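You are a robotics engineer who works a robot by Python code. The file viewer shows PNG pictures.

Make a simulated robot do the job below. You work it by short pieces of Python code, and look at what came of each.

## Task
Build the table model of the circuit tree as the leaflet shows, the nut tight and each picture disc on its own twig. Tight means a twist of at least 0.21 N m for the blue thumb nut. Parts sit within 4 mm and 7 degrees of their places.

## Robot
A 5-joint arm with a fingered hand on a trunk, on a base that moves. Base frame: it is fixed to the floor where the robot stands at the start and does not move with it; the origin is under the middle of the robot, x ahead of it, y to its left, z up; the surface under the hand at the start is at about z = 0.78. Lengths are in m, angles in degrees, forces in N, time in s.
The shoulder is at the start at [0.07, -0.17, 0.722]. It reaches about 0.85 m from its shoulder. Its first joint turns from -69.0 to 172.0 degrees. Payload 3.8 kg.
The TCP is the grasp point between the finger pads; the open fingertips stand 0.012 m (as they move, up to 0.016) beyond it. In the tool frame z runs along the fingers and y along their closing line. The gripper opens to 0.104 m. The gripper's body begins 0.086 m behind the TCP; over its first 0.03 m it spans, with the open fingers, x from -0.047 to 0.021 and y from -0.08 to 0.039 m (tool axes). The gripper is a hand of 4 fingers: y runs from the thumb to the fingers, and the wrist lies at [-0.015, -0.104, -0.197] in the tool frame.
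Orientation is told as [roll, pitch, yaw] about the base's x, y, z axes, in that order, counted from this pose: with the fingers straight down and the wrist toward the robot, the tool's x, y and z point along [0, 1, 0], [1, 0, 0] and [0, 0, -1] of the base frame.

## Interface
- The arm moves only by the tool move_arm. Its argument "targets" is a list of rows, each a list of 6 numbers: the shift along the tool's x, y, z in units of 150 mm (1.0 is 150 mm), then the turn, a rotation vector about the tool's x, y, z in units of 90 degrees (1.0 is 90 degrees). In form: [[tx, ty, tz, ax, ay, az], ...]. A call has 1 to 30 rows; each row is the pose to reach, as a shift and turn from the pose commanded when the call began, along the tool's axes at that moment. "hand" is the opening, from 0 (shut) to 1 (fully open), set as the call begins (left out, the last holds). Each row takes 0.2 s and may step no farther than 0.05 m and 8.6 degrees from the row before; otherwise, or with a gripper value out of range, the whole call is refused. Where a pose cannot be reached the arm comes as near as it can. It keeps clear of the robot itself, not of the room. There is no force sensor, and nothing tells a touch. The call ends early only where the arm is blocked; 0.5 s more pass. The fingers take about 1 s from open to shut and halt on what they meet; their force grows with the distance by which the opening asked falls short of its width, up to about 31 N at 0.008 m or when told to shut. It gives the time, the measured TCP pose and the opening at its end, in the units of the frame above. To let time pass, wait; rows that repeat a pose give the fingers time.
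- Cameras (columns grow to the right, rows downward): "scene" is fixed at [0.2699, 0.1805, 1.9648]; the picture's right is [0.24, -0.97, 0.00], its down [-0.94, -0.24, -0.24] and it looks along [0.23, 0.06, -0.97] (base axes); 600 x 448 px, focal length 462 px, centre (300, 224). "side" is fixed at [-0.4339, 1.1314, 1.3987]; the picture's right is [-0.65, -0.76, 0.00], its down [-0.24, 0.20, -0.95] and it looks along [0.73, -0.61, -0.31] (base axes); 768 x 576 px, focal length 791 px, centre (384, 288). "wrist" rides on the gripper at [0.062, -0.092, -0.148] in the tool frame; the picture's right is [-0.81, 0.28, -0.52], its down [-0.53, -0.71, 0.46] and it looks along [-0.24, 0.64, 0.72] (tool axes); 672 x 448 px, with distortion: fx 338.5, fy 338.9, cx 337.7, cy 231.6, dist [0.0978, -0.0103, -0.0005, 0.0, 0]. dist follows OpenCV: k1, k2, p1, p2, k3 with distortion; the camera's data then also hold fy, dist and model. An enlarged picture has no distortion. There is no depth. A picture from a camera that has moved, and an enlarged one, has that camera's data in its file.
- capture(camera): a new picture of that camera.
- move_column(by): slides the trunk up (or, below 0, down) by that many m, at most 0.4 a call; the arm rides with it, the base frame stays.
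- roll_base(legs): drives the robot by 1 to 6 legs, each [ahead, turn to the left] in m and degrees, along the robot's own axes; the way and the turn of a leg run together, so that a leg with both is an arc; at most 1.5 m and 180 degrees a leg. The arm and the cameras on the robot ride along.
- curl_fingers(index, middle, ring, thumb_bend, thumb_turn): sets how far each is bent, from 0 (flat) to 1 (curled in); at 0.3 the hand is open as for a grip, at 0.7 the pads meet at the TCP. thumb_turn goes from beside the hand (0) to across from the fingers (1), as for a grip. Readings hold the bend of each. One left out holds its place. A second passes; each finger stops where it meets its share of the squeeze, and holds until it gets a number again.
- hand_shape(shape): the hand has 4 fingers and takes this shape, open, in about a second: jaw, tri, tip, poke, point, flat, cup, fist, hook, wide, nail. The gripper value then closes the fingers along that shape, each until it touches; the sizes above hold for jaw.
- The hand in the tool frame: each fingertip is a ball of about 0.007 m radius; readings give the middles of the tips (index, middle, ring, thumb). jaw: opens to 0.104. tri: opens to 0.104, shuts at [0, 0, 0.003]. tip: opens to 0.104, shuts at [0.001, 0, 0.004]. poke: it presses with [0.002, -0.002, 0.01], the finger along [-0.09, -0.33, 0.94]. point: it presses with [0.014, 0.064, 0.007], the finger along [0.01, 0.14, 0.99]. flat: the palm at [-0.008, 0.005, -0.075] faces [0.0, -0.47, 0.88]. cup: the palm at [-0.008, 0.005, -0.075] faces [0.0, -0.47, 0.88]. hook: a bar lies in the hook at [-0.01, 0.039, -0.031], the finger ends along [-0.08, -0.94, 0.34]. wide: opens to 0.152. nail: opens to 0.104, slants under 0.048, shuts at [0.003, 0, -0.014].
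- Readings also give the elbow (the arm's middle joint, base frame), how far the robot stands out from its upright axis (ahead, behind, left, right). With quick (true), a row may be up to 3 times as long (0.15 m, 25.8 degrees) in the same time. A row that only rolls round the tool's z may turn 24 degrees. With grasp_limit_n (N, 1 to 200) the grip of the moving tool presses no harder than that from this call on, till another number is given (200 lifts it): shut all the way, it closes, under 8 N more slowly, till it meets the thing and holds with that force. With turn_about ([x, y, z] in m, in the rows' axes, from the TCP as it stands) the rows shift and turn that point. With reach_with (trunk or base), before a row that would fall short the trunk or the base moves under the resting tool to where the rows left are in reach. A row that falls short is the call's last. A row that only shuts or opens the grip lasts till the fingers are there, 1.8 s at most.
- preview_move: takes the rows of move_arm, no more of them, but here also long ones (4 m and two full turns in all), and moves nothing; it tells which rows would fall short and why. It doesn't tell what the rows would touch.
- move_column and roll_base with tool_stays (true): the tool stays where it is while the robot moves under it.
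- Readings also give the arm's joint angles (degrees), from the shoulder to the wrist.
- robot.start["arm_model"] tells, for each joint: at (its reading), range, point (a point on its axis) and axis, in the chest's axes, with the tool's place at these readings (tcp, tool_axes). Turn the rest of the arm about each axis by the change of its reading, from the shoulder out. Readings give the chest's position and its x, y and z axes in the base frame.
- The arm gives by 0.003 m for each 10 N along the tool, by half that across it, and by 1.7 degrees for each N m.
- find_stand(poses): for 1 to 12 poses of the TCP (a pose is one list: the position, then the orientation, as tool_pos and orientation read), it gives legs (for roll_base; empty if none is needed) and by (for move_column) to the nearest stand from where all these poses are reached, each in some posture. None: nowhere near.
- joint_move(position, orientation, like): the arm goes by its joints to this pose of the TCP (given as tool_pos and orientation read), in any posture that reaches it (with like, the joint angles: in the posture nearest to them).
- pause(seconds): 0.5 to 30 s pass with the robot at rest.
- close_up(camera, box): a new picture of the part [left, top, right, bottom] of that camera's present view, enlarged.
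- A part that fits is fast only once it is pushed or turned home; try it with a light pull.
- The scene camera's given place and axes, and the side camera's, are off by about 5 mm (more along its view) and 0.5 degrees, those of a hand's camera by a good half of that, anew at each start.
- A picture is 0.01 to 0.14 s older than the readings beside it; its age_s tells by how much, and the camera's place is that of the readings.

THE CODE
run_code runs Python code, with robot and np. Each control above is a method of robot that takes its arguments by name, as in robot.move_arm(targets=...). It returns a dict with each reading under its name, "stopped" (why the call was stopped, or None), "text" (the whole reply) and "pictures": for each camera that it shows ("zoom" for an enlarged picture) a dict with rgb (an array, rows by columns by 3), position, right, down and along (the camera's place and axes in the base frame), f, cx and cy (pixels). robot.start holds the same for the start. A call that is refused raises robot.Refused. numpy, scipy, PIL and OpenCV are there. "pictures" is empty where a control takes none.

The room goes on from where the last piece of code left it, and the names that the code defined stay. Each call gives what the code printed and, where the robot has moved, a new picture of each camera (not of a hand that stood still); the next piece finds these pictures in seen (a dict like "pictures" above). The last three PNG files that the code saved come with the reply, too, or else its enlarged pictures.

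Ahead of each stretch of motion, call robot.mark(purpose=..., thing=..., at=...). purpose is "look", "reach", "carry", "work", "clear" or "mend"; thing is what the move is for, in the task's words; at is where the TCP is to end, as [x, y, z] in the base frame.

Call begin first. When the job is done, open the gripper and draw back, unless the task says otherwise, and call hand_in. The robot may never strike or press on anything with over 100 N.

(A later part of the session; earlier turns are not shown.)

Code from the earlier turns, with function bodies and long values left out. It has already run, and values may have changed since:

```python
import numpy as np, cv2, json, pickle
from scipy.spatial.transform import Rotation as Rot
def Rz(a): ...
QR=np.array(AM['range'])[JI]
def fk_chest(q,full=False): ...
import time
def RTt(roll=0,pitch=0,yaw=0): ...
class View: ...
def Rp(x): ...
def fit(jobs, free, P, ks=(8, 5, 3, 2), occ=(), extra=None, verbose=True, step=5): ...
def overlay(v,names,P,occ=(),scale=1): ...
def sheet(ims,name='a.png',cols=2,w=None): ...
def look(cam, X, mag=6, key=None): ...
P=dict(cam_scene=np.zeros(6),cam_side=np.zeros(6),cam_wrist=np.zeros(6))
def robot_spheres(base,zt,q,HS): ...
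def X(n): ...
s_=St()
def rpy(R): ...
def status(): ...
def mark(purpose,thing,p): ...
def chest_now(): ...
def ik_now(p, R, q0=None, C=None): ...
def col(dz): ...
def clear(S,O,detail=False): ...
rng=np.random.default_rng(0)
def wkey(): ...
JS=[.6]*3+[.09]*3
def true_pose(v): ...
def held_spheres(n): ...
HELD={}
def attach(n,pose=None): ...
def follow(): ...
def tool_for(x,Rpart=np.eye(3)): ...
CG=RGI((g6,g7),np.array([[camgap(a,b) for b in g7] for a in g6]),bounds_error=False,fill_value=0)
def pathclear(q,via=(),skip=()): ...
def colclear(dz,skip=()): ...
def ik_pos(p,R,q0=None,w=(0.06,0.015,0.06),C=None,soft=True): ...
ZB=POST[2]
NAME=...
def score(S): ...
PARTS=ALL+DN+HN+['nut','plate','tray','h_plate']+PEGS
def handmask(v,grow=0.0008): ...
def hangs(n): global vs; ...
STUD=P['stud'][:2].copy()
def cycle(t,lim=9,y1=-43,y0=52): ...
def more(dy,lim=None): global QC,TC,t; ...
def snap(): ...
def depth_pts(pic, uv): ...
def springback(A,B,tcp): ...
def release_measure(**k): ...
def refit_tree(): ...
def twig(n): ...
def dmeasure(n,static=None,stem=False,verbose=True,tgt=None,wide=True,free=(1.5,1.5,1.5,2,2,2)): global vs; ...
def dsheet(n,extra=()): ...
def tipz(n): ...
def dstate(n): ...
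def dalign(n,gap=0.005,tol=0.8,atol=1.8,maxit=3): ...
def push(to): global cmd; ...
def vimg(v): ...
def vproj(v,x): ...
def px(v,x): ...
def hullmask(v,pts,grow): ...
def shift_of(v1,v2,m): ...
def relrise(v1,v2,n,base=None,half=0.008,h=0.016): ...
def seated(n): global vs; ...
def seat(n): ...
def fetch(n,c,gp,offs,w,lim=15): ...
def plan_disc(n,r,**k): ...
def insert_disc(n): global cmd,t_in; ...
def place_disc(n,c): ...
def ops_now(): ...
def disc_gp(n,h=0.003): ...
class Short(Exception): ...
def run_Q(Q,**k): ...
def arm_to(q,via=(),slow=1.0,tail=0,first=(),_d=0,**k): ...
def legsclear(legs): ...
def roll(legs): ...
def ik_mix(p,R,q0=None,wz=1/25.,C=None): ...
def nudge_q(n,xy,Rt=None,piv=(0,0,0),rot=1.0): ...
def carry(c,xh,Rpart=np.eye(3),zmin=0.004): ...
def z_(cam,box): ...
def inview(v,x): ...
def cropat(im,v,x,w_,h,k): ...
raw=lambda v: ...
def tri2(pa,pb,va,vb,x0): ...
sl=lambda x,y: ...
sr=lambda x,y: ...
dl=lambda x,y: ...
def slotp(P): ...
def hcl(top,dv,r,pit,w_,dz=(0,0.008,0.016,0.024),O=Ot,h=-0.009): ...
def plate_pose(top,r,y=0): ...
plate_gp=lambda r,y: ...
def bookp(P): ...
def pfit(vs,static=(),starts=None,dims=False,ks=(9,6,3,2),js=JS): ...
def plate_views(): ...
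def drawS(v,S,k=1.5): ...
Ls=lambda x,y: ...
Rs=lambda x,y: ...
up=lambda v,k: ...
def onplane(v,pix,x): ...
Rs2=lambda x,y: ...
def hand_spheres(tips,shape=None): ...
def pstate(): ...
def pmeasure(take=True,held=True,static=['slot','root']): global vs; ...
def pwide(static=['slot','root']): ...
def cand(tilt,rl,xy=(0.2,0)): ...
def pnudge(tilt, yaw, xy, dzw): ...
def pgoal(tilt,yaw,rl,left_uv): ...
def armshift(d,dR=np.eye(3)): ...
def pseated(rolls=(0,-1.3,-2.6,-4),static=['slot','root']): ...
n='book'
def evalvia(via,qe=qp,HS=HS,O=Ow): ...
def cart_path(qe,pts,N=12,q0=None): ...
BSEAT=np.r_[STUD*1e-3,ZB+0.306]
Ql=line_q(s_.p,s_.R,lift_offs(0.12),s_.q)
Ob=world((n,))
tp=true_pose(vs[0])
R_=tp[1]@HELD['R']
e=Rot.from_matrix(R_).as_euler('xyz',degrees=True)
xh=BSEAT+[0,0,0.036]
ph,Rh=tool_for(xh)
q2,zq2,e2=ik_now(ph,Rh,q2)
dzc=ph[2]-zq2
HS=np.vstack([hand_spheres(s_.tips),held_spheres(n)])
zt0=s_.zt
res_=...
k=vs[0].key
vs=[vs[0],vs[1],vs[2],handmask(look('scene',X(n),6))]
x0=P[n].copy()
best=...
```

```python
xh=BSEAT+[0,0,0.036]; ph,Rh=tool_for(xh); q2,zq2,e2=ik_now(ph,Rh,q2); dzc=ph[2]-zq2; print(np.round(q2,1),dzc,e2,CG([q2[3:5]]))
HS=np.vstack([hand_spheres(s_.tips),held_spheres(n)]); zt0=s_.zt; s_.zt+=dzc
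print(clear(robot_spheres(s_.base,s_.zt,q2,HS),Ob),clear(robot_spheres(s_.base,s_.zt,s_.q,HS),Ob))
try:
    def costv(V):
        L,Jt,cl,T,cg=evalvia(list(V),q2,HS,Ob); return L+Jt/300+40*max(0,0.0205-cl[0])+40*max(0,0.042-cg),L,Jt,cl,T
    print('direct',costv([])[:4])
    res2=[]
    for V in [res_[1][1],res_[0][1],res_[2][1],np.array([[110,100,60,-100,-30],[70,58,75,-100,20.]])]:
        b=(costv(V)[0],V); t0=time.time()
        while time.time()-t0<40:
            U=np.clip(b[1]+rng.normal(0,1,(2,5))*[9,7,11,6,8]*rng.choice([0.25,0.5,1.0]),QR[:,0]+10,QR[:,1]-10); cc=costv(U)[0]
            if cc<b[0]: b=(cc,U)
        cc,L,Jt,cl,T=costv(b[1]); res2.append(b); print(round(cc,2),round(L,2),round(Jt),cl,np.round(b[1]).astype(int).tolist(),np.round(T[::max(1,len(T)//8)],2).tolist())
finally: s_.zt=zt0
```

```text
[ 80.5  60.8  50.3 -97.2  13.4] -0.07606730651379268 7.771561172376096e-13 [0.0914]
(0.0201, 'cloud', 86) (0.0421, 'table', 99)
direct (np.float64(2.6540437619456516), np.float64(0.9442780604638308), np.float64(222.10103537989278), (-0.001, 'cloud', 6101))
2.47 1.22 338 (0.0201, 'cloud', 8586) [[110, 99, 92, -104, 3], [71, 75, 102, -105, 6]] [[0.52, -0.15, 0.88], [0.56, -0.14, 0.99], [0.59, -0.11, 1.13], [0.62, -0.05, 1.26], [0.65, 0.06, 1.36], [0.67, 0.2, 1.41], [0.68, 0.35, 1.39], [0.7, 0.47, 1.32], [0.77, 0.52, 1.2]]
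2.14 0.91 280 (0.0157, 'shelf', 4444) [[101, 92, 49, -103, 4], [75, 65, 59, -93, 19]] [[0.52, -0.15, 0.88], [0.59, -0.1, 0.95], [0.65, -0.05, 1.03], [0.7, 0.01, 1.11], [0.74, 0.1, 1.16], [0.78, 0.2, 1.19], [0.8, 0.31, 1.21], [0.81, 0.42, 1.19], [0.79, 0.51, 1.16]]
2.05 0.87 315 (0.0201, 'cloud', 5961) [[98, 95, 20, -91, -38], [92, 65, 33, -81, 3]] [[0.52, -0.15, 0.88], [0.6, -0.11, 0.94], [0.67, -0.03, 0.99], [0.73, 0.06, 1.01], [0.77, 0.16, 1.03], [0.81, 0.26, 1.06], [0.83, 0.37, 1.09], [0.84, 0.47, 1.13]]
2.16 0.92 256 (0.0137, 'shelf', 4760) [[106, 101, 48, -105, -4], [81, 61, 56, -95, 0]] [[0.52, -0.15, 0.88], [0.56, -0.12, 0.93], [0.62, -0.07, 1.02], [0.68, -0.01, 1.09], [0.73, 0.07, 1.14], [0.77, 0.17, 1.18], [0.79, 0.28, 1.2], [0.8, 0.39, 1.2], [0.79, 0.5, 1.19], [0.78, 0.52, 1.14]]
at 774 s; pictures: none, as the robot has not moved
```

```python
col(dzc); follow()
q2,zq2,e2=ik_mix(ph,Rh,q2,wz=1/6.); via=list(res2[0][1]); cl=pathclear(q2,via); print(cl,zq2-ph[2]); assert cl[0]>0.016
arm_to(q2,via=via,slow=0.8); follow(); status()
TIPZ=ZB+0.275
def bstate():
    Rn=Rp(P['book']); b=X('book')+Rn@[0,0,-0.043]; d=(b-np.r_[STUD*1e-3,TIPZ])*1e3; print('  socket off',np.round(d[:2],2),'over tip %.1f'%d[2],'ypr',np.round(P['book'][3:],1)); return d,P['book'][3:]
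def bmeasure(take=True,verbose=True,yaws=(0,-4,4),st=('stud','nut','grey','cloud','gauge','green','bars','s3','plant')):
    global vs
    n='book'; st=list(st)
    if take:
        time.sleep(0.9); k=wkey(); tg=X(n)+[0,0,-0.025]
        vs=[handmask(look('wrist',tg,2.6,k)),handmask(look('side',tg,6)),handmask(View('wrist',robot.close_up(camera='wrist',box=[0,112,504,448])['pictures']['zoom'],k)),handmask(look('scene',tg,6))]
    k=vs[0].key; best=None; JW=[2]*3+[.12]*3
    for d in([0,0,0],[2.5,0,0],[-2.5,0,0],[0,2.5,0],[0,-2.5,0],[0,0,2.5],[0,0,-2.5]):
        P['j_'+k]=np.r_[d,0,0,0.]; sc=score(fit([(vs[0],st),(vs[2],st)],{'j_'+k:JW},P,ks=(9,6,3),occ=PARTS,verbose=False,step=7))
        if best is None or sc>best[0]: best=(sc,P['j_'+k].copy())
    j0=best[1]; P['j_'+k]=j0.copy(); tp=true_pose(vs[0])
    if HELD: R=tp[1]@HELD['R']; e=Rot.from_matrix(R).as_euler('xyz',degrees=True); P[n]=np.r_[(tp[0]+tp[1]@HELD['t'])*1e3,e[2],e[1],e[0]]
    x0=P[n].copy(); best=None
    for y in yaws:
        for d in([0,0,0],[0,0,1.8],[0,0,-1.8],[1.2,1.2,0],[-1.2,-1.2,0]):
            P[n]=x0+np.r_[d,y,0,0]; P['j_'+k]=j0.copy()
            sc=score(fit([(v,[n]+st) for v in vs],{n:[2,2,2,4,3,3],'j_'+k:JW},P,ks=(7,5,3,2),occ=PARTS,verbose=False,step=5))
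            if best is None or sc>best[0]: best=(sc,P[n].copy(),P['j_'+k].copy())
    P[n],P['j_'+k]=best[1:]
    if verbose: print('  book',np.round(P[n],2),'vs hand',np.round(P[n]-x0,1),'j',np.round(P['j_'+k],2),'score %.0f'%best[0])
    if HELD: attach(n,true_pose(vs[0]))
    return bstate()
def bsheet():
    tg=X('book')+[0,0,-0.025]; L=['book','stud','nut','grey']
    sheet([overlay(vs[0],L,P),cropat(overlay(vs[1],L,P),vs[1],tg,448,400,1.5),cropat(overlay(vs[3],L+['cloud','gauge'],P),vs[3],X('book'),448,300,1.5)],cols=2,w=672)
d,ang=bmeasure(); bsheet()
```

```text
(0.0187, 'cloud', 6730) -0.0010925241193793234
t 783.5 tcp [ 785.   521.2 1140.9] rpy [ 0.3 -2.1  4.9] base [-0.045  0.302 75.576] zt 1.1535 q [ 80.9  61.   49.3 -96.4  12.8] w 0.0067 | fk err [ 0.9 -0.1 -0.1] [0.2  0.07 0.02]
  book [ 783.92  520.21 1134.38    2.43   -1.67    0.9 ] vs hand [-0.5 -0.6  1.   2.2 -1.6  0.9] j [-1.72 -0.11 -1.29  0.05 -0.06 -0.04] score 1734
  socket off [ 2.57 -2.8 ] over tip 23.1 ypr [ 2.4 -1.7  0.9]
at 784 s; pictures: scene, wrist, side, a.png
```

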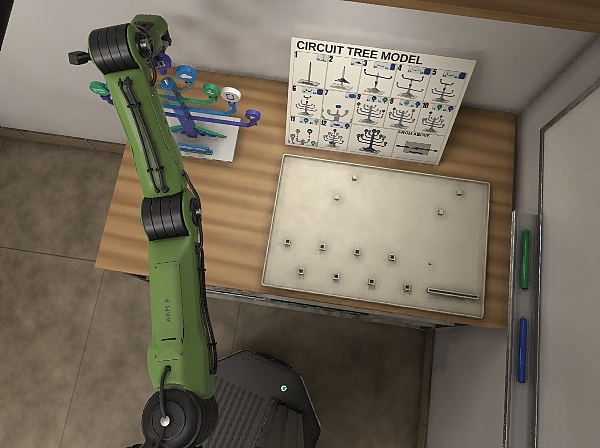

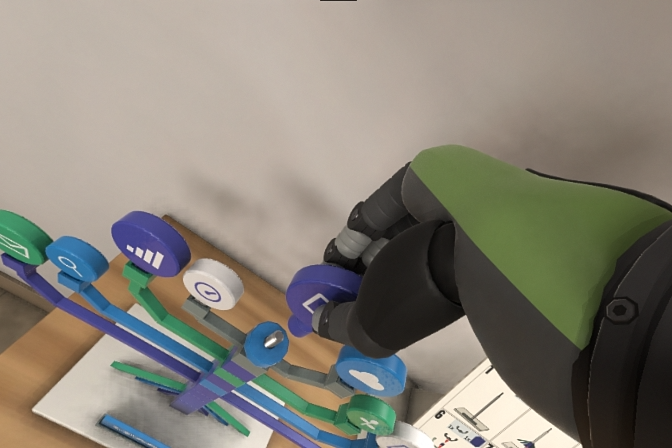

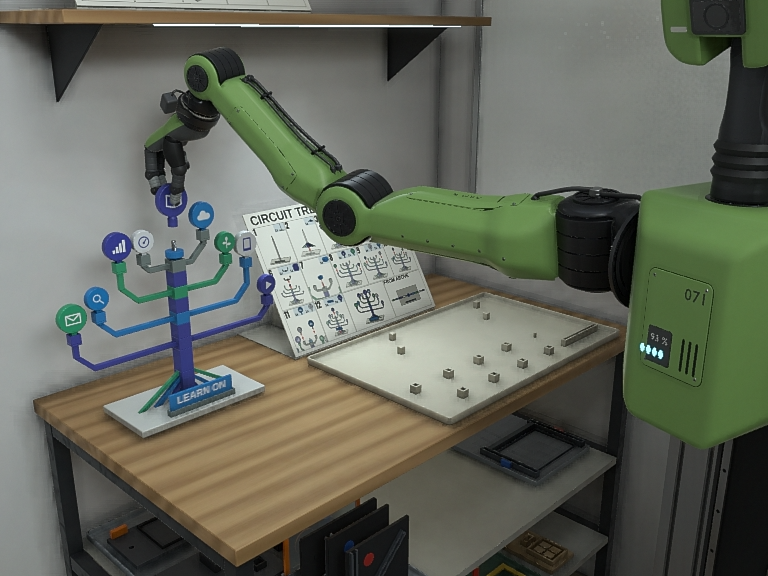

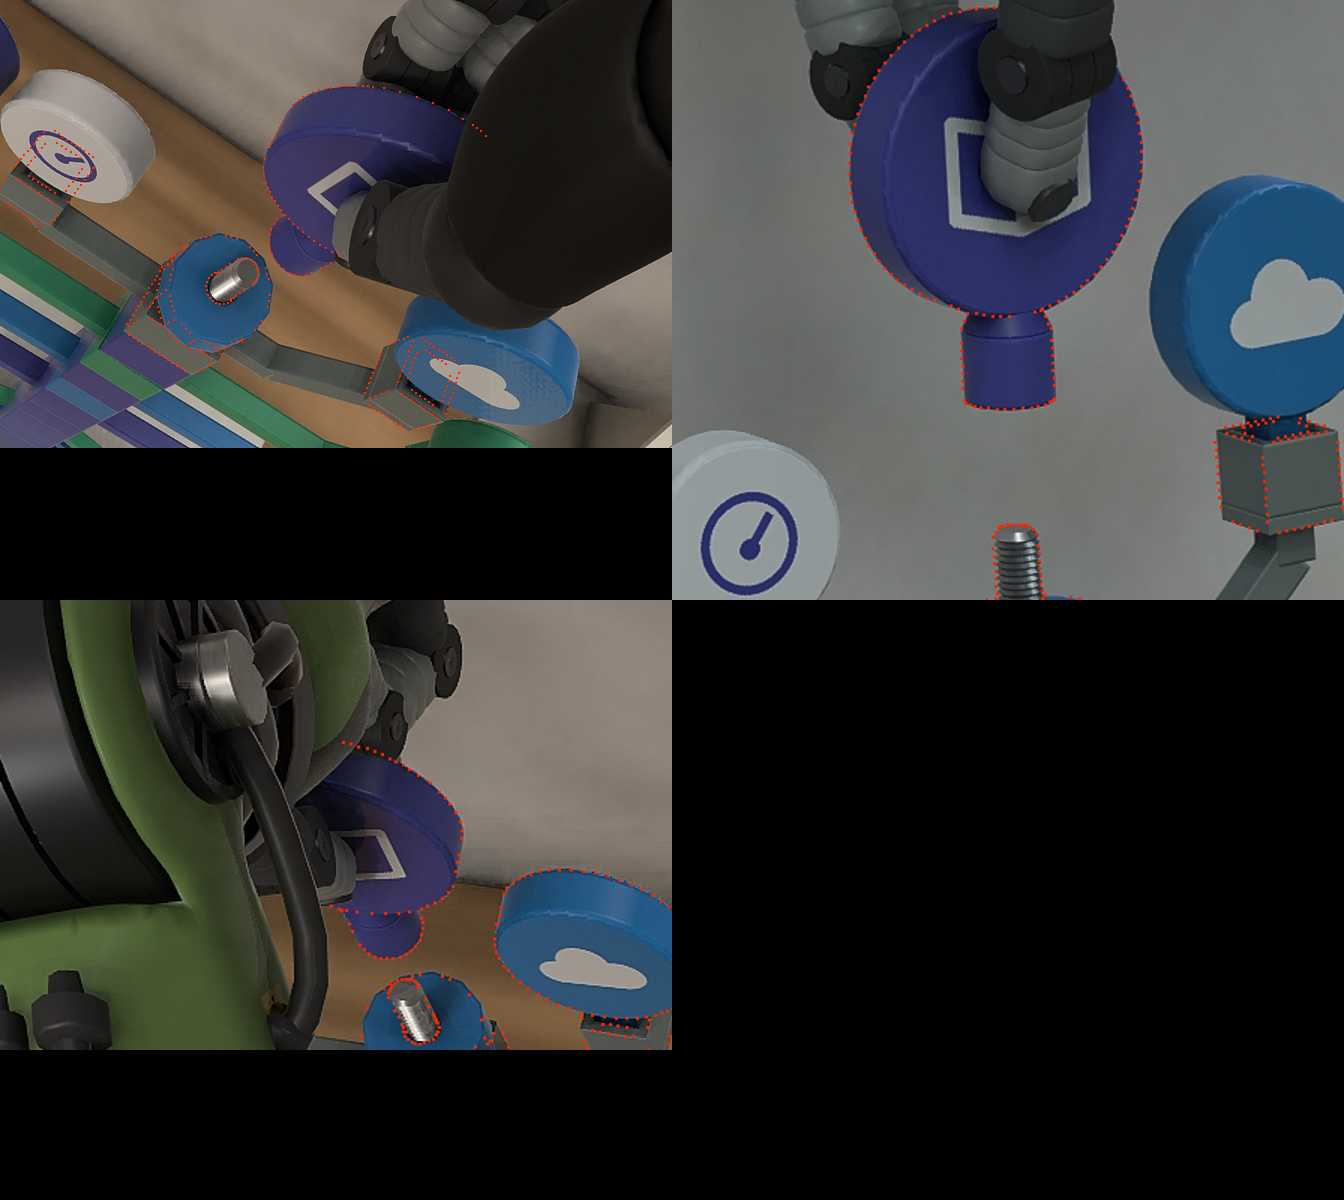

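```python
pivb=np.array([0,0,-0.043])
q,dz=nudge_q(n,STUD+0.12*d[:2],np.eye(3),piv=pivb,rot=0.9)
g=d[2]*1e-3+dz; print(g); assert 0.004<g<0.06
assert run_Q([s_.q,(s_.q+q)/2,q]); follow()
if g>0.008:
    cl=colclear(0.004-g)[0]; print(cl); col(0.004-g); follow()
d,ang=bmeasure(yaws=(0,-3,3)); bsheet()
```

```text
nudge [-1.08  3.07] dz -17.7 dq [-2.39 -0.25 -0.49 -0.13  2.87] rot left 0.2 (0.0052, 'stand')
0.005378457407322127
  book [ 783.3   523.75 1117.68    0.07   -0.34    0.59] vs hand [-0.  -0.1  0.1  0.1  0.2  0.1] j [-0.48 -1.06 -0.74  0.02  0.03  0.01] score 1862
  socket off [0.98 0.46] over tip 6.3 ypr [ 0.1 -0.3  0.6]
at 784 s; pictures: scene, wrist, side, a.png
```

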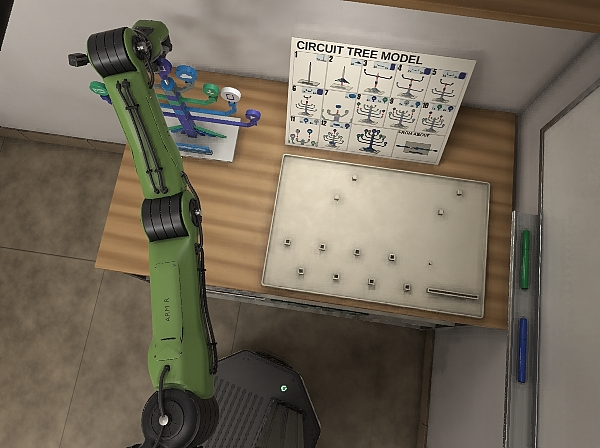

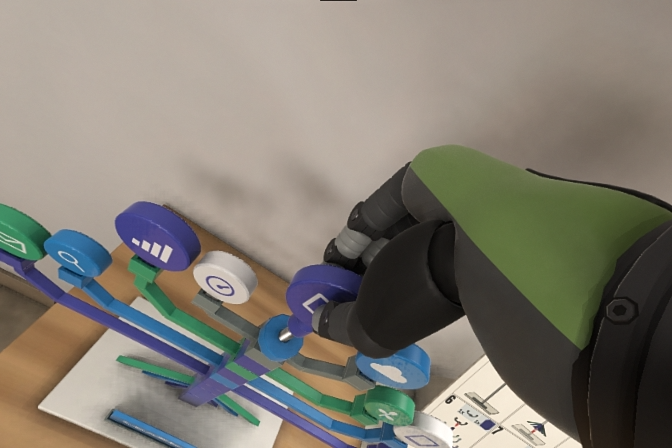

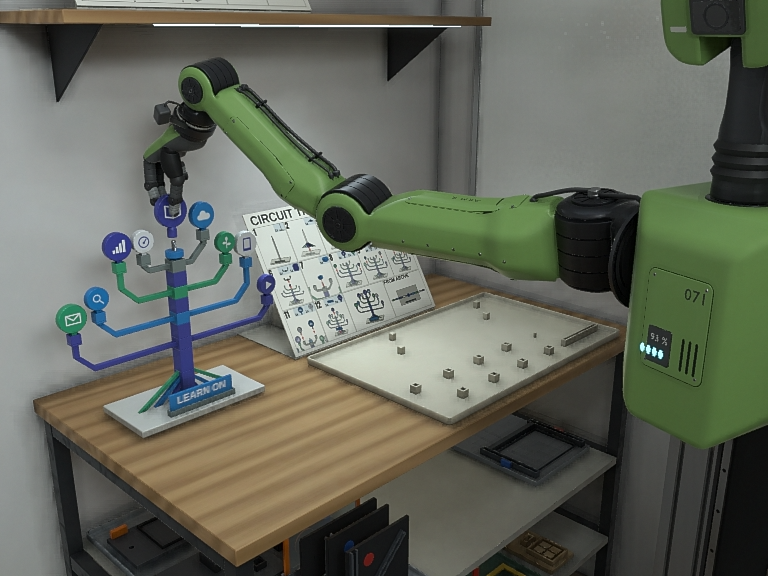

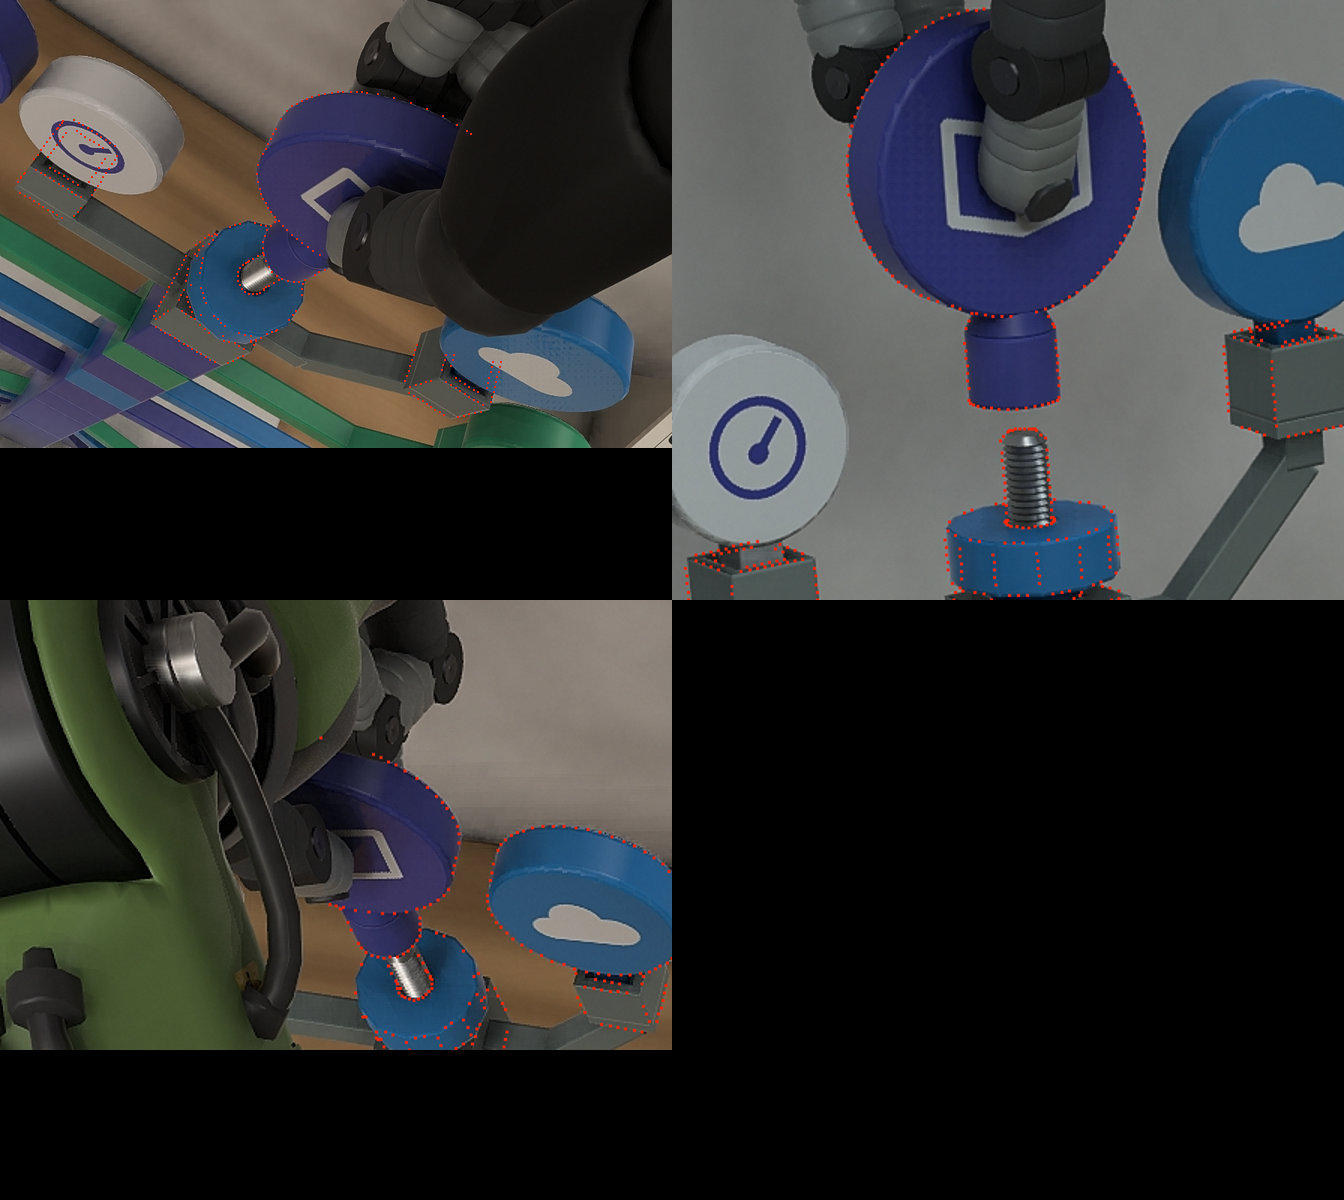

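```python
mark('work',NAME[n],tool_for(BSEAT)[0]); cmd=d[2]; t_in=HELD['t'].copy()
print(colclear((-16-cmd)*1e-3)[0])
def bpush(to):
    global cmd
    col((to-cmd)*1e-3); cmd=to; follow(); d,a=bmeasure(verbose=False,yaws=(0,-3,3)); print('   asked %.1f lag %.1f slip'%(cmd,d[2]-cmd),np.round((HELD['t']-t_in)*1e3,1),'w',s_.w); return d[2]
z=bpush(-11.0); bsheet()
```

```text
{}
  socket off [0.92 1.33] over tip 0.3 ypr [ 0.3 -4.2  1.5]
   asked -11.0 lag 11.3 slip [ 0.7  0.1 -1.5] w 0.0073
at 785 s; pictures: scene, wrist, side, a.png
```

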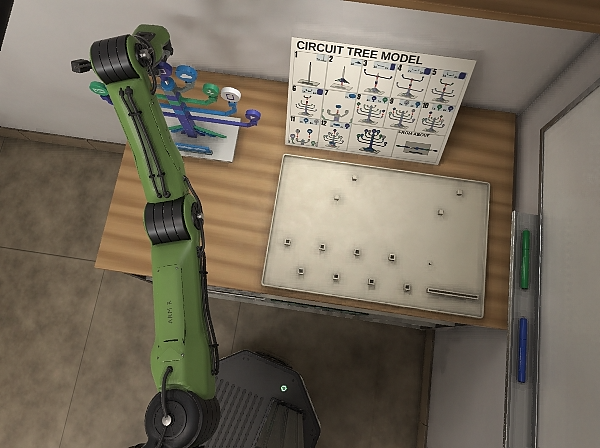

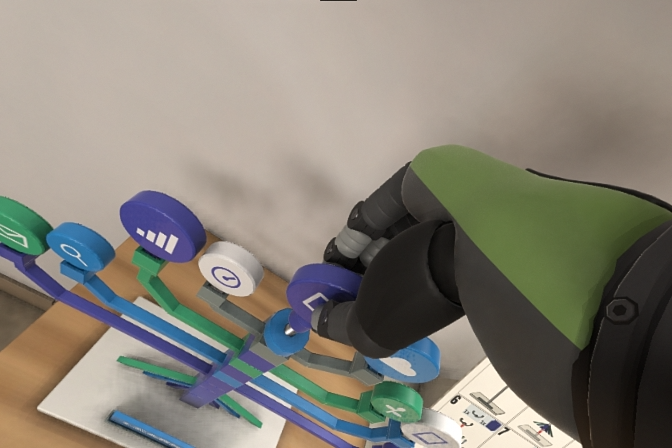

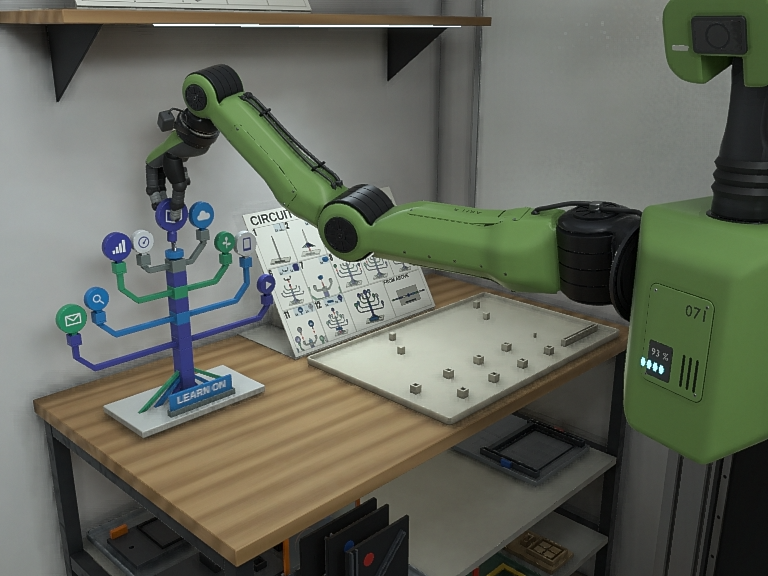

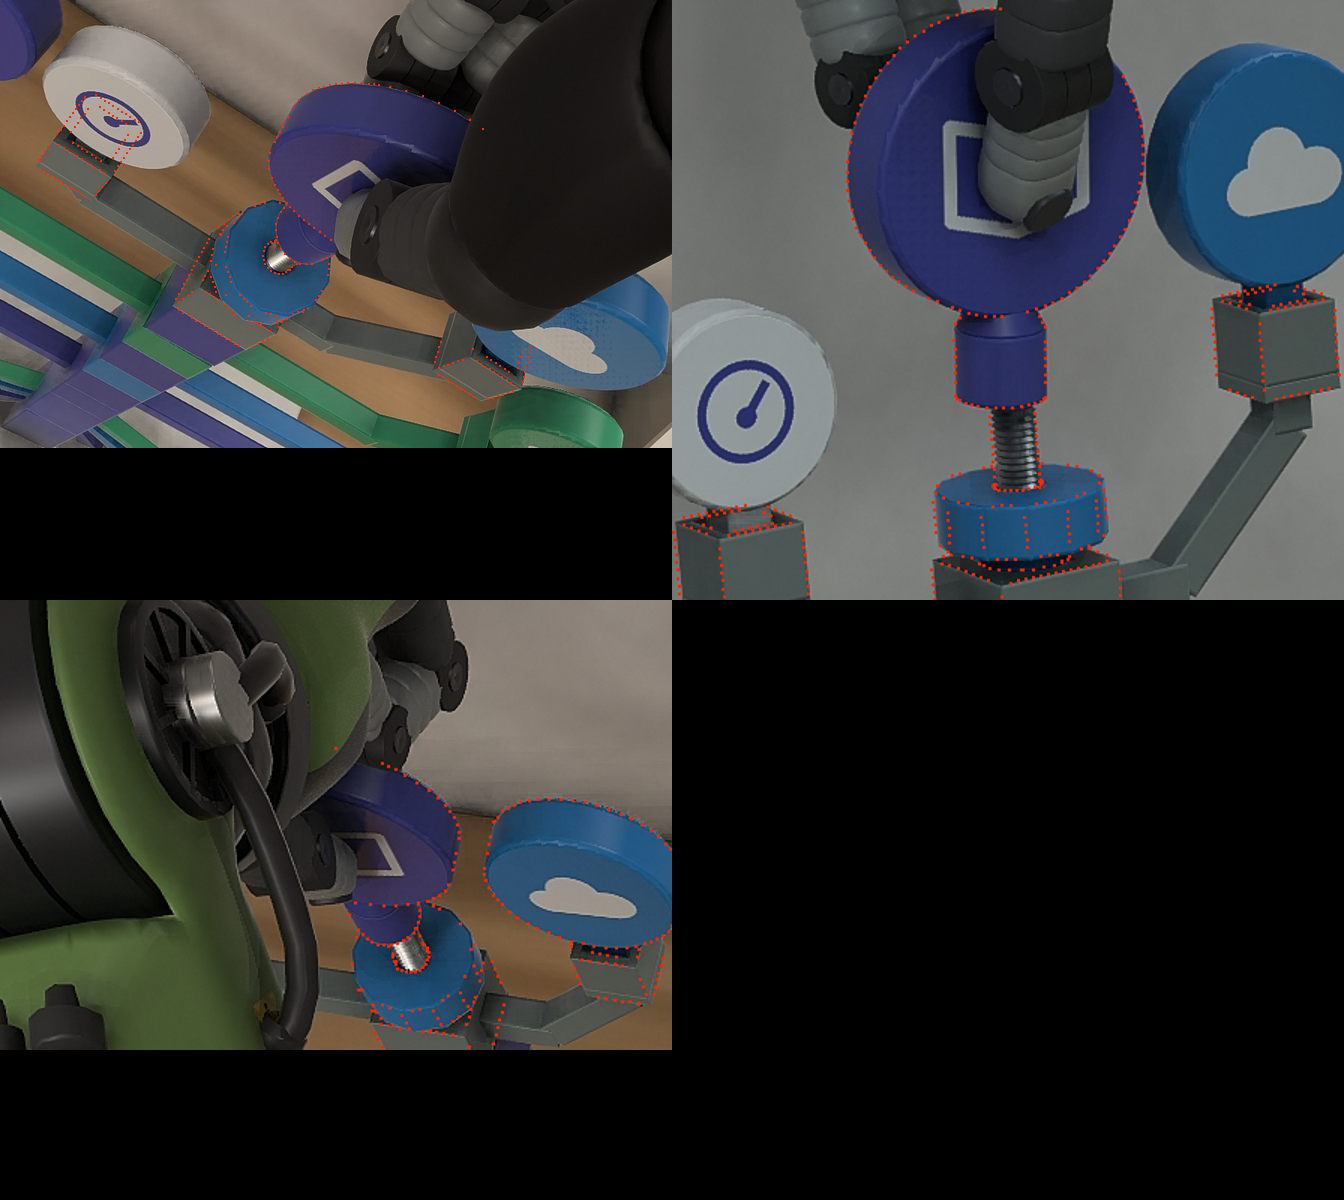

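```python
mark('mend',NAME[n],s_.p+[0,0,0.004])
col(0.0152); follow(); d,ang=bmeasure(yaws=(0,-3,3)); status(); print(np.round(HELD['t']*1e3,1),np.round(rpy(HELD['R'].T),1))
k=vs[0].key; tg=np.r_[STUD*1e-3,TIPZ+0.002]
za=look('wrist',tg,6,k); zb=look('side',tg,6); zc=look('scene',tg,6)
sheet([up(za,1),cropat(up(zb,1),zb,tg,168,112,4),cropat(up(zc,1),zc,tg,168,112,4),overlay(za,['book','stud'],P),cropat(overlay(zb,['book','stud'],P),zb,tg,168,112,4),cropat(overlay(zc,['book','stud'],P),zc,tg,168,112,4)],cols=3,w=600)
```

```text
book [ 782.9   523.61 1115.72   -1.73   -1.09    0.04] vs hand [ 0.1 -0.2 -1.4 -2.   2.1 -1. ] j [-0.55 -0.88 -0.91 -0.02 -0.13  0.06] score 1866
  socket off [ 1.15 -0.12] over tip 4.4 ypr [-1.7 -1.1  0. ]
t 786.2 tcp [ 782.8  525.8 1121.6] rpy [-0.35 -0.78  2.54] base [-0.044  0.303 75.558] zt 1.1521 q [ 78.5  60.8  48.7 -96.4  15.9] w 0.0067 | fk err [-2.   1.7  0.1] [ 0.01  0.01 -0.01]
[-1.4  0.1  5.3] [-0.3  0.2  4.3]
at 786 s; pictures: scene, wrist, side, a.png
```

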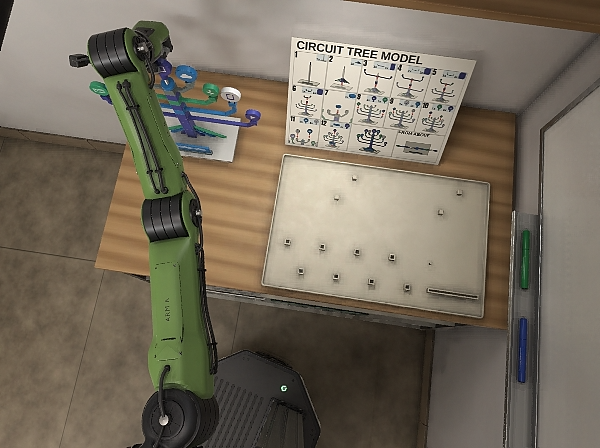

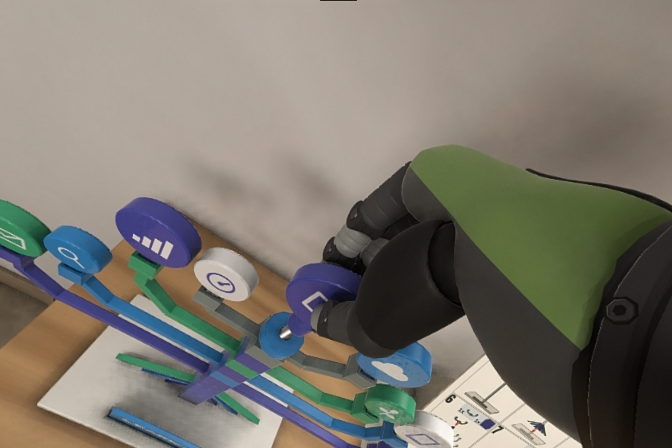

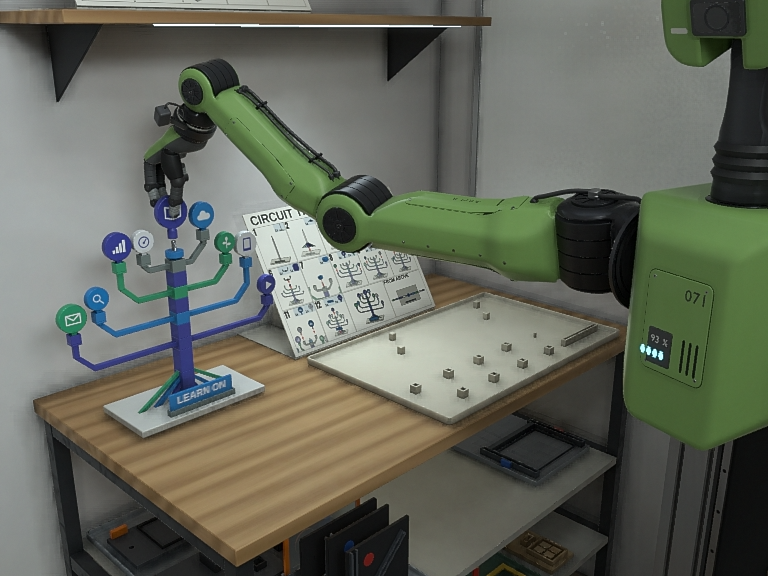

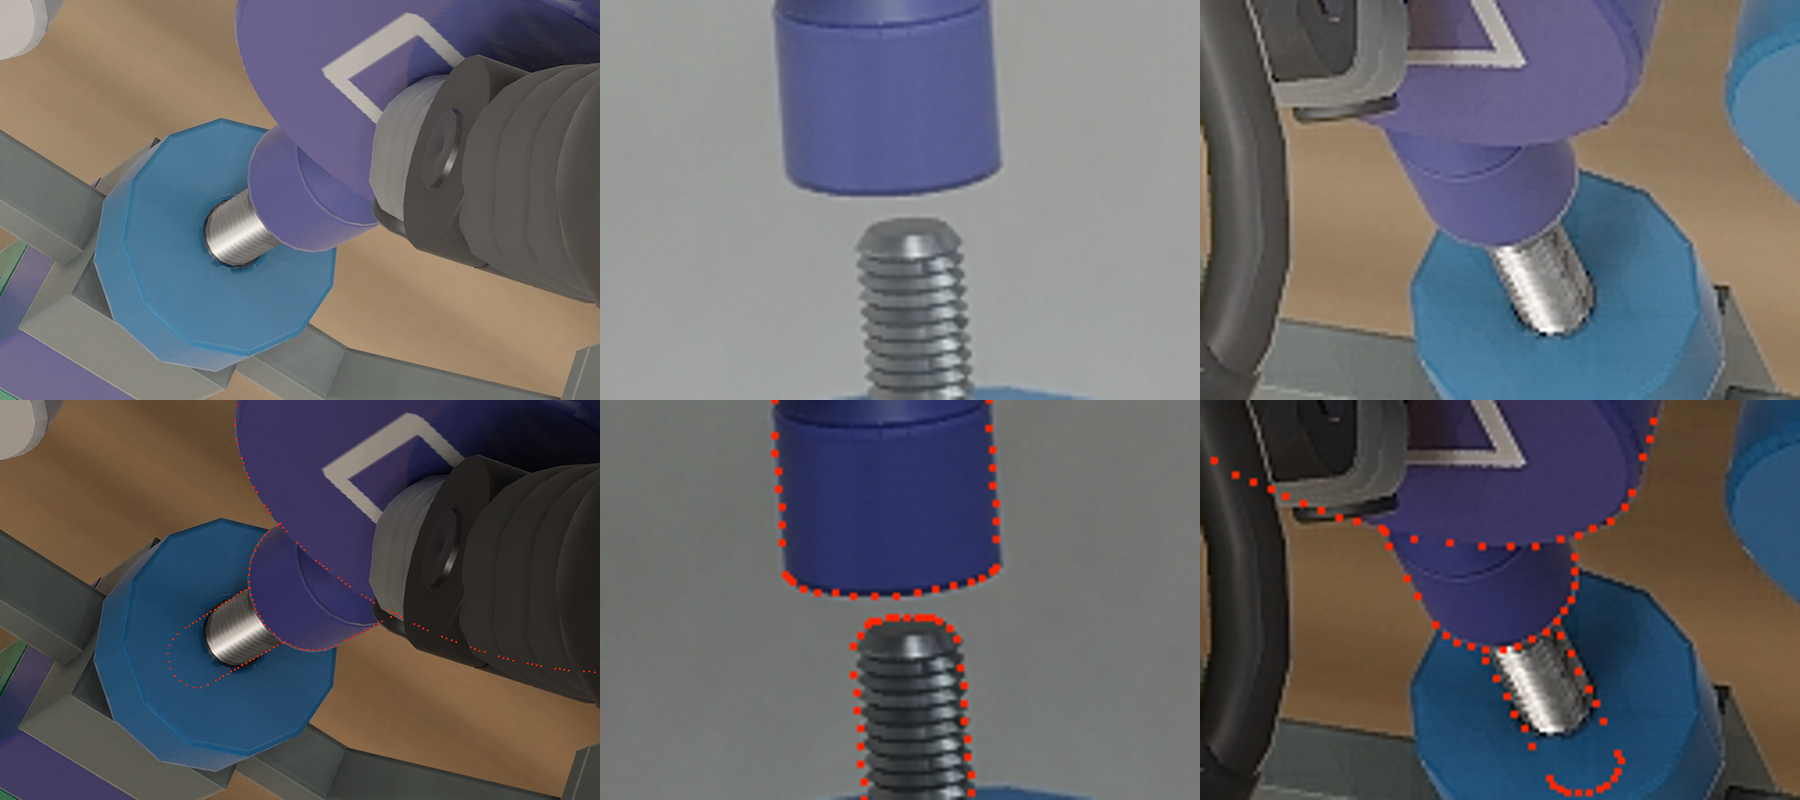

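```python
import copy
P['nut'][:2]=STUD
def relmeasure(take=True,verbose=True,reps=1):
    global zs_
    n='book'
    if take:
        time.sleep(0.9); k=wkey(); tg=np.r_[STUD*1e-3,TIPZ+0.012]
        zs_=[handmask(look('wrist',tg,4,k)),handmask(look('side',tg,6)),handmask(look('scene',tg,6))]
        zs_[1].key='sd'+k; zs_[2].key='sc'+k
    kw=zs_[0].key; P['j_'+kw]=P.get('j_'+vs[0].key,np.zeros(6)).copy()
    for v in zs_:
        best=None; j0=P['j_'+kw].copy() if v.cam=='wrist' else np.zeros(6)
        for dd in ([0,0,0],[1.2,0,0],[-1.2,0,0],[0,1.2,0],[0,-1.2,0]) if v.cam=='wrist' else ([0,0,0],):
            P['j_'+v.key]=j0+np.r_[dd,0,0,0]
            sc=score(fit([(v,['stud','nut']+(['grey'] if v.cam=='wrist' else []))],{'j_'+v.key:[1.5,1.5,1.5,.02,.02,.02]},P,ks=(8,5,3,2) if v.cam=='wrist' else (3,2,2),occ=PARTS,verbose=False,step=2))
            if best is None or sc>best[0]: best=(sc,P['j_'+v.key].copy())
        P['j_'+v.key]=best[1]
        if verbose: print('  ',v.cam,np.round(best[1],2),round(best[0]))
    x0=P[n].copy(); out=[]
    for sel in ([0,1,2],[1,2],[0,2]):
        best=None
        for dd in([0,0,0],[0.8,0.8,0],[-0.8,-0.8,0],[0,0,1],[0,0,-1]):
            P[n]=x0+np.r_[dd,0,0,0]; sc=score(fit([(zs_[i],[n]) for i in sel],{n:[2,2,2,3,3,3]},P,ks=(6,4,3,2),occ=PARTS,verbose=False,step=2))
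            if best is None or sc>best[0]: best=(sc,P[n].copy())
        P[n]=best[1]; out.append(best[1]); print('  ',sel,end=''); bstate()
    P[n]=out[0]
    if HELD: attach(n,true_pose(zs_[0]))
    return bstate()
def rsheet():
    tg=np.r_[STUD*1e-3,TIPZ]; L=['book','stud','nut']
    sheet([cropat(overlay(zs_[0],L,P),zs_[0],tg,300,300,2),cropat(overlay(zs_[1],L,P),zs_[1],tg,200,200,3),cropat(overlay(zs_[2],L,P),zs_[2],tg,150,150,4)],cols=3,w=600)
d,ang=relmeasure(); rsheet()
```

```text
wrist [-0.14 -0.83 -0.52 -0.   -0.    0.  ] 477
   side [ 0.06  0.02  0.03 -0.   -0.    0.  ] 182
   scene [-0.24  0.22 -0.22  0.    0.    0.  ] 90
   [0, 1, 2]  socket off [0.82 0.12] over tip 4.5 ypr [-2.3 -0.8  0.2]
   [1, 2]  socket off [0.98 0.07] over tip 4.5 ypr [-2.7 -0.8  0.2]
   [0, 2]  socket off [ 0.77 -0.06] over tip 4.6 ypr [-2.1 -0.8 -0. ]
  socket off [0.82 0.12] over tip 4.5 ypr [-2.3 -0.8  0.2]
at 786 s; pictures: a.png
```

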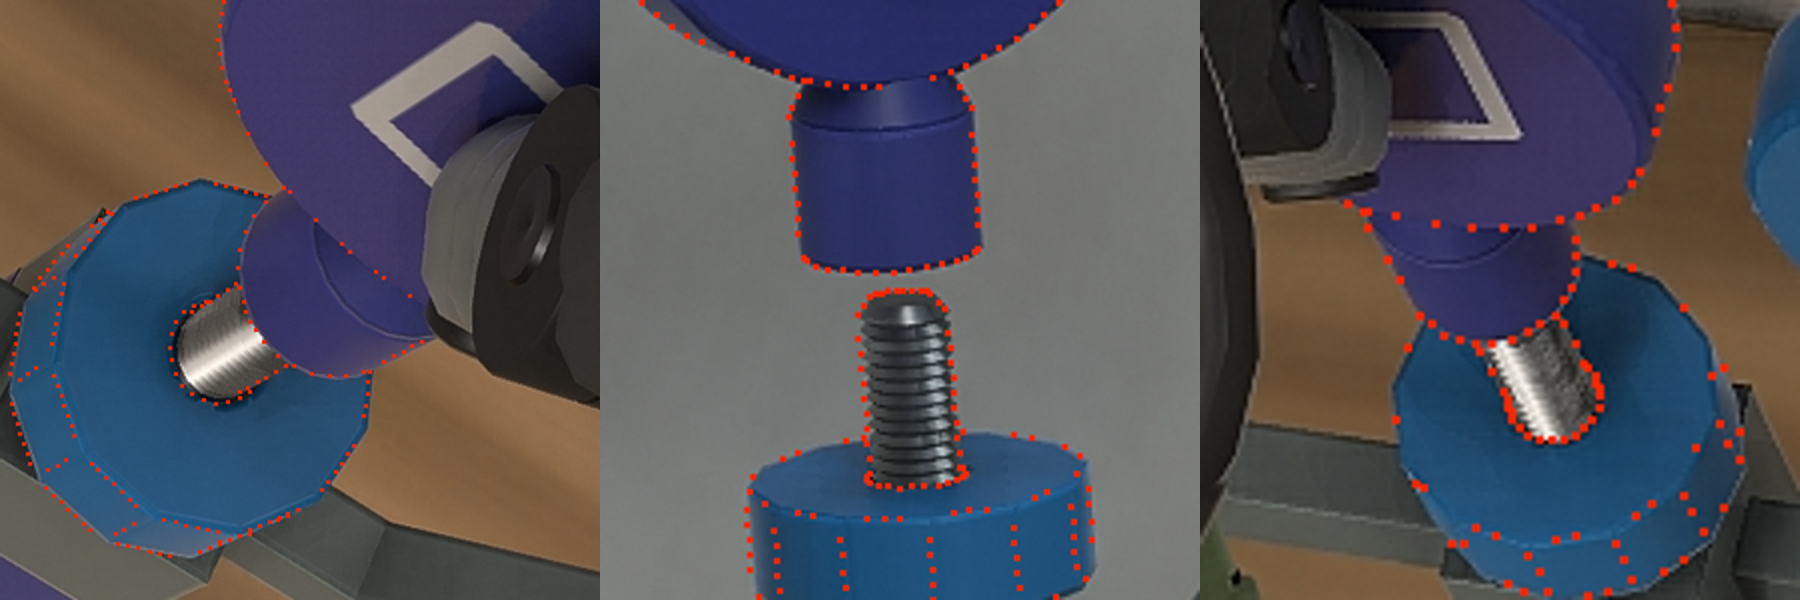

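```python
mark('work',NAME[n],tool_for(BSEAT)[0])
q,dz=nudge_q(n,STUD+[0.05,0],Rz(-0.5),piv=pivb,rot=0.9)
g=d[2]*1e-3+dz; print(g)
if g<0.0012: col(0.0015-g); follow(); g=0.0015
assert run_Q([s_.q,(s_.q+q)/2,q] if np.abs(q-s_.q).max()>1.5 else [s_.q,q,q]); follow()
if g>0.0025: col(0.0015-g); follow()
d,ang=relmeasure(); rsheet()
```

```text
nudge [-0.19  0.01] dz 0.5 dq [ 1.45 -0.16 -1.42  0.24 -2.09] rot left 0.0 (0.0033, 'stand')
0.004984890878864112
   wrist [-0.04  0.44 -1.08 -0.   -0.    0.  ] 457
   side [-0.    0.06  0.07  0.   -0.    0.  ] 166
   scene [-0.23  0.22 -0.22  0.    0.    0.  ] 88
   [0, 1, 2]  socket off [0.69 0.58] over tip 1.0 ypr [ 0.8 -0.2  0.3]
   [1, 2]  socket off [0.46 0.62] over tip 1.0 ypr [0.9 0.1 0.4]
   [0, 2]  socket off [0.8  0.61] over tip 0.8 ypr [ 0.9 -0.2  0.2]
  socket off [0.69 0.58] over tip 1.0 ypr [ 0.8 -0.2  0.3]
at 788 s; pictures: scene, wrist, side, a.png
```

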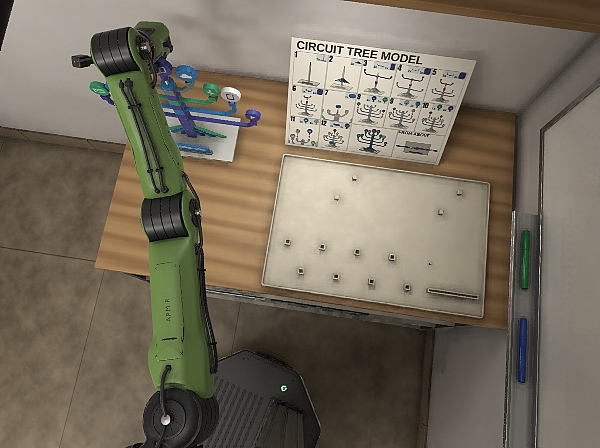

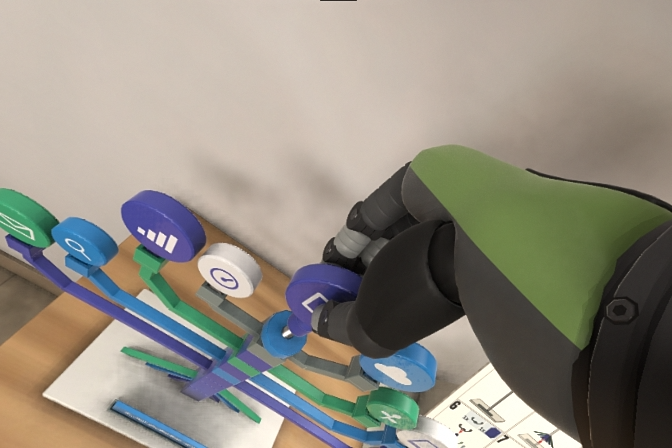

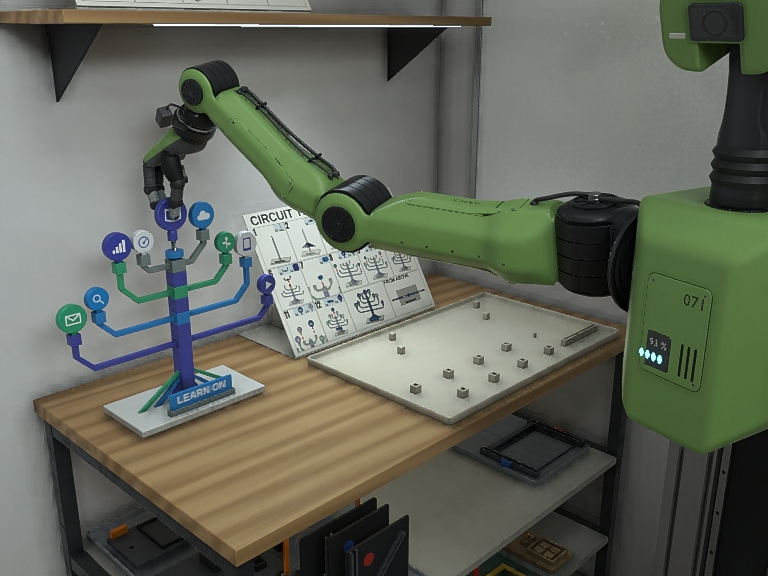

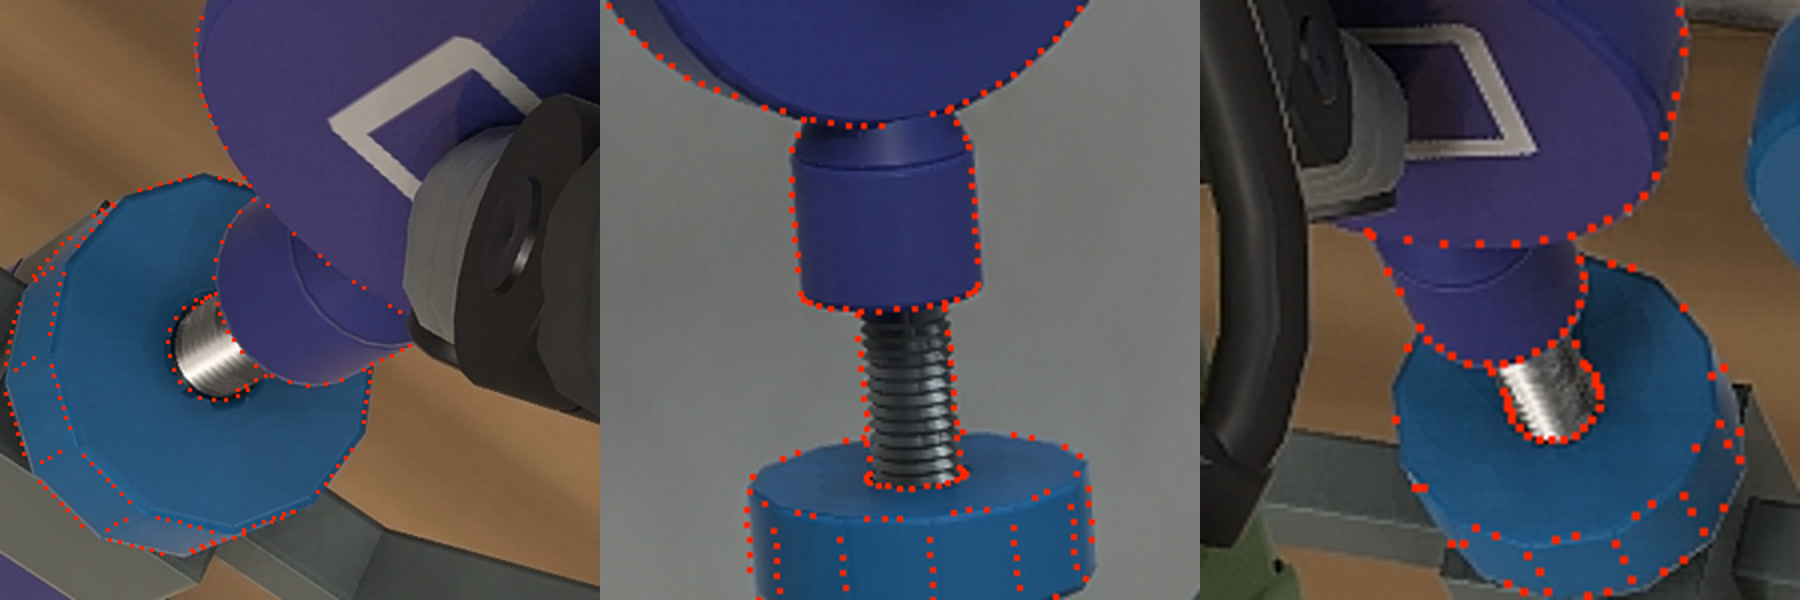

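```python
def small(dmm,rows=2):
    o,Rc=chest_now(); a0,b0=fk_chest(s_.q); pt=X(n)-Rp(P[n])@HELD['R'].T@HELD['t']; lv=X(n)+Rp(P[n])@pivb-pt; dmm=np.array(dmm)*1e-3; R0_=Rc@b0; dp=dmm.copy()
    for it in range(3):
        q,e=ik_pos(o+Rc@a0+dp,R0_,s_.q,soft=False,w=(0.04,0.04,0.02)); dR=Rc@fk_chest(q)[1]@R0_.T; dp=dmm-(dR@lv-lv)
    print('dq',np.round(q-s_.q,2),'rot',np.round(e,2)); return q
q=small([-0.65,-0.6,-0.3]); assert run_Q([s_.q,q,q]); follow()
d,ang=relmeasure(verbose=False); rsheet()
```

```text
dq [-0.19  0.04  0.2  -0.24  0.17] rot [ 0.09 -0.08  0.18]
   [0, 1, 2]  socket off [0.28 0.28] over tip 1.5 ypr [ 0.9 -0.1  0.3]
   [1, 2]  socket off [0.21 0.3 ] over tip 1.5 ypr [0.8 0.2 0.4]
   [0, 2]  socket off [0.15 0.4 ] over tip 1.6 ypr [0.2 0.4 0.4]
  socket off [0.28 0.28] over tip 1.5 ypr [ 0.9 -0.1  0.3]
at 788 s; pictures: scene, wrist, side, a.png
```

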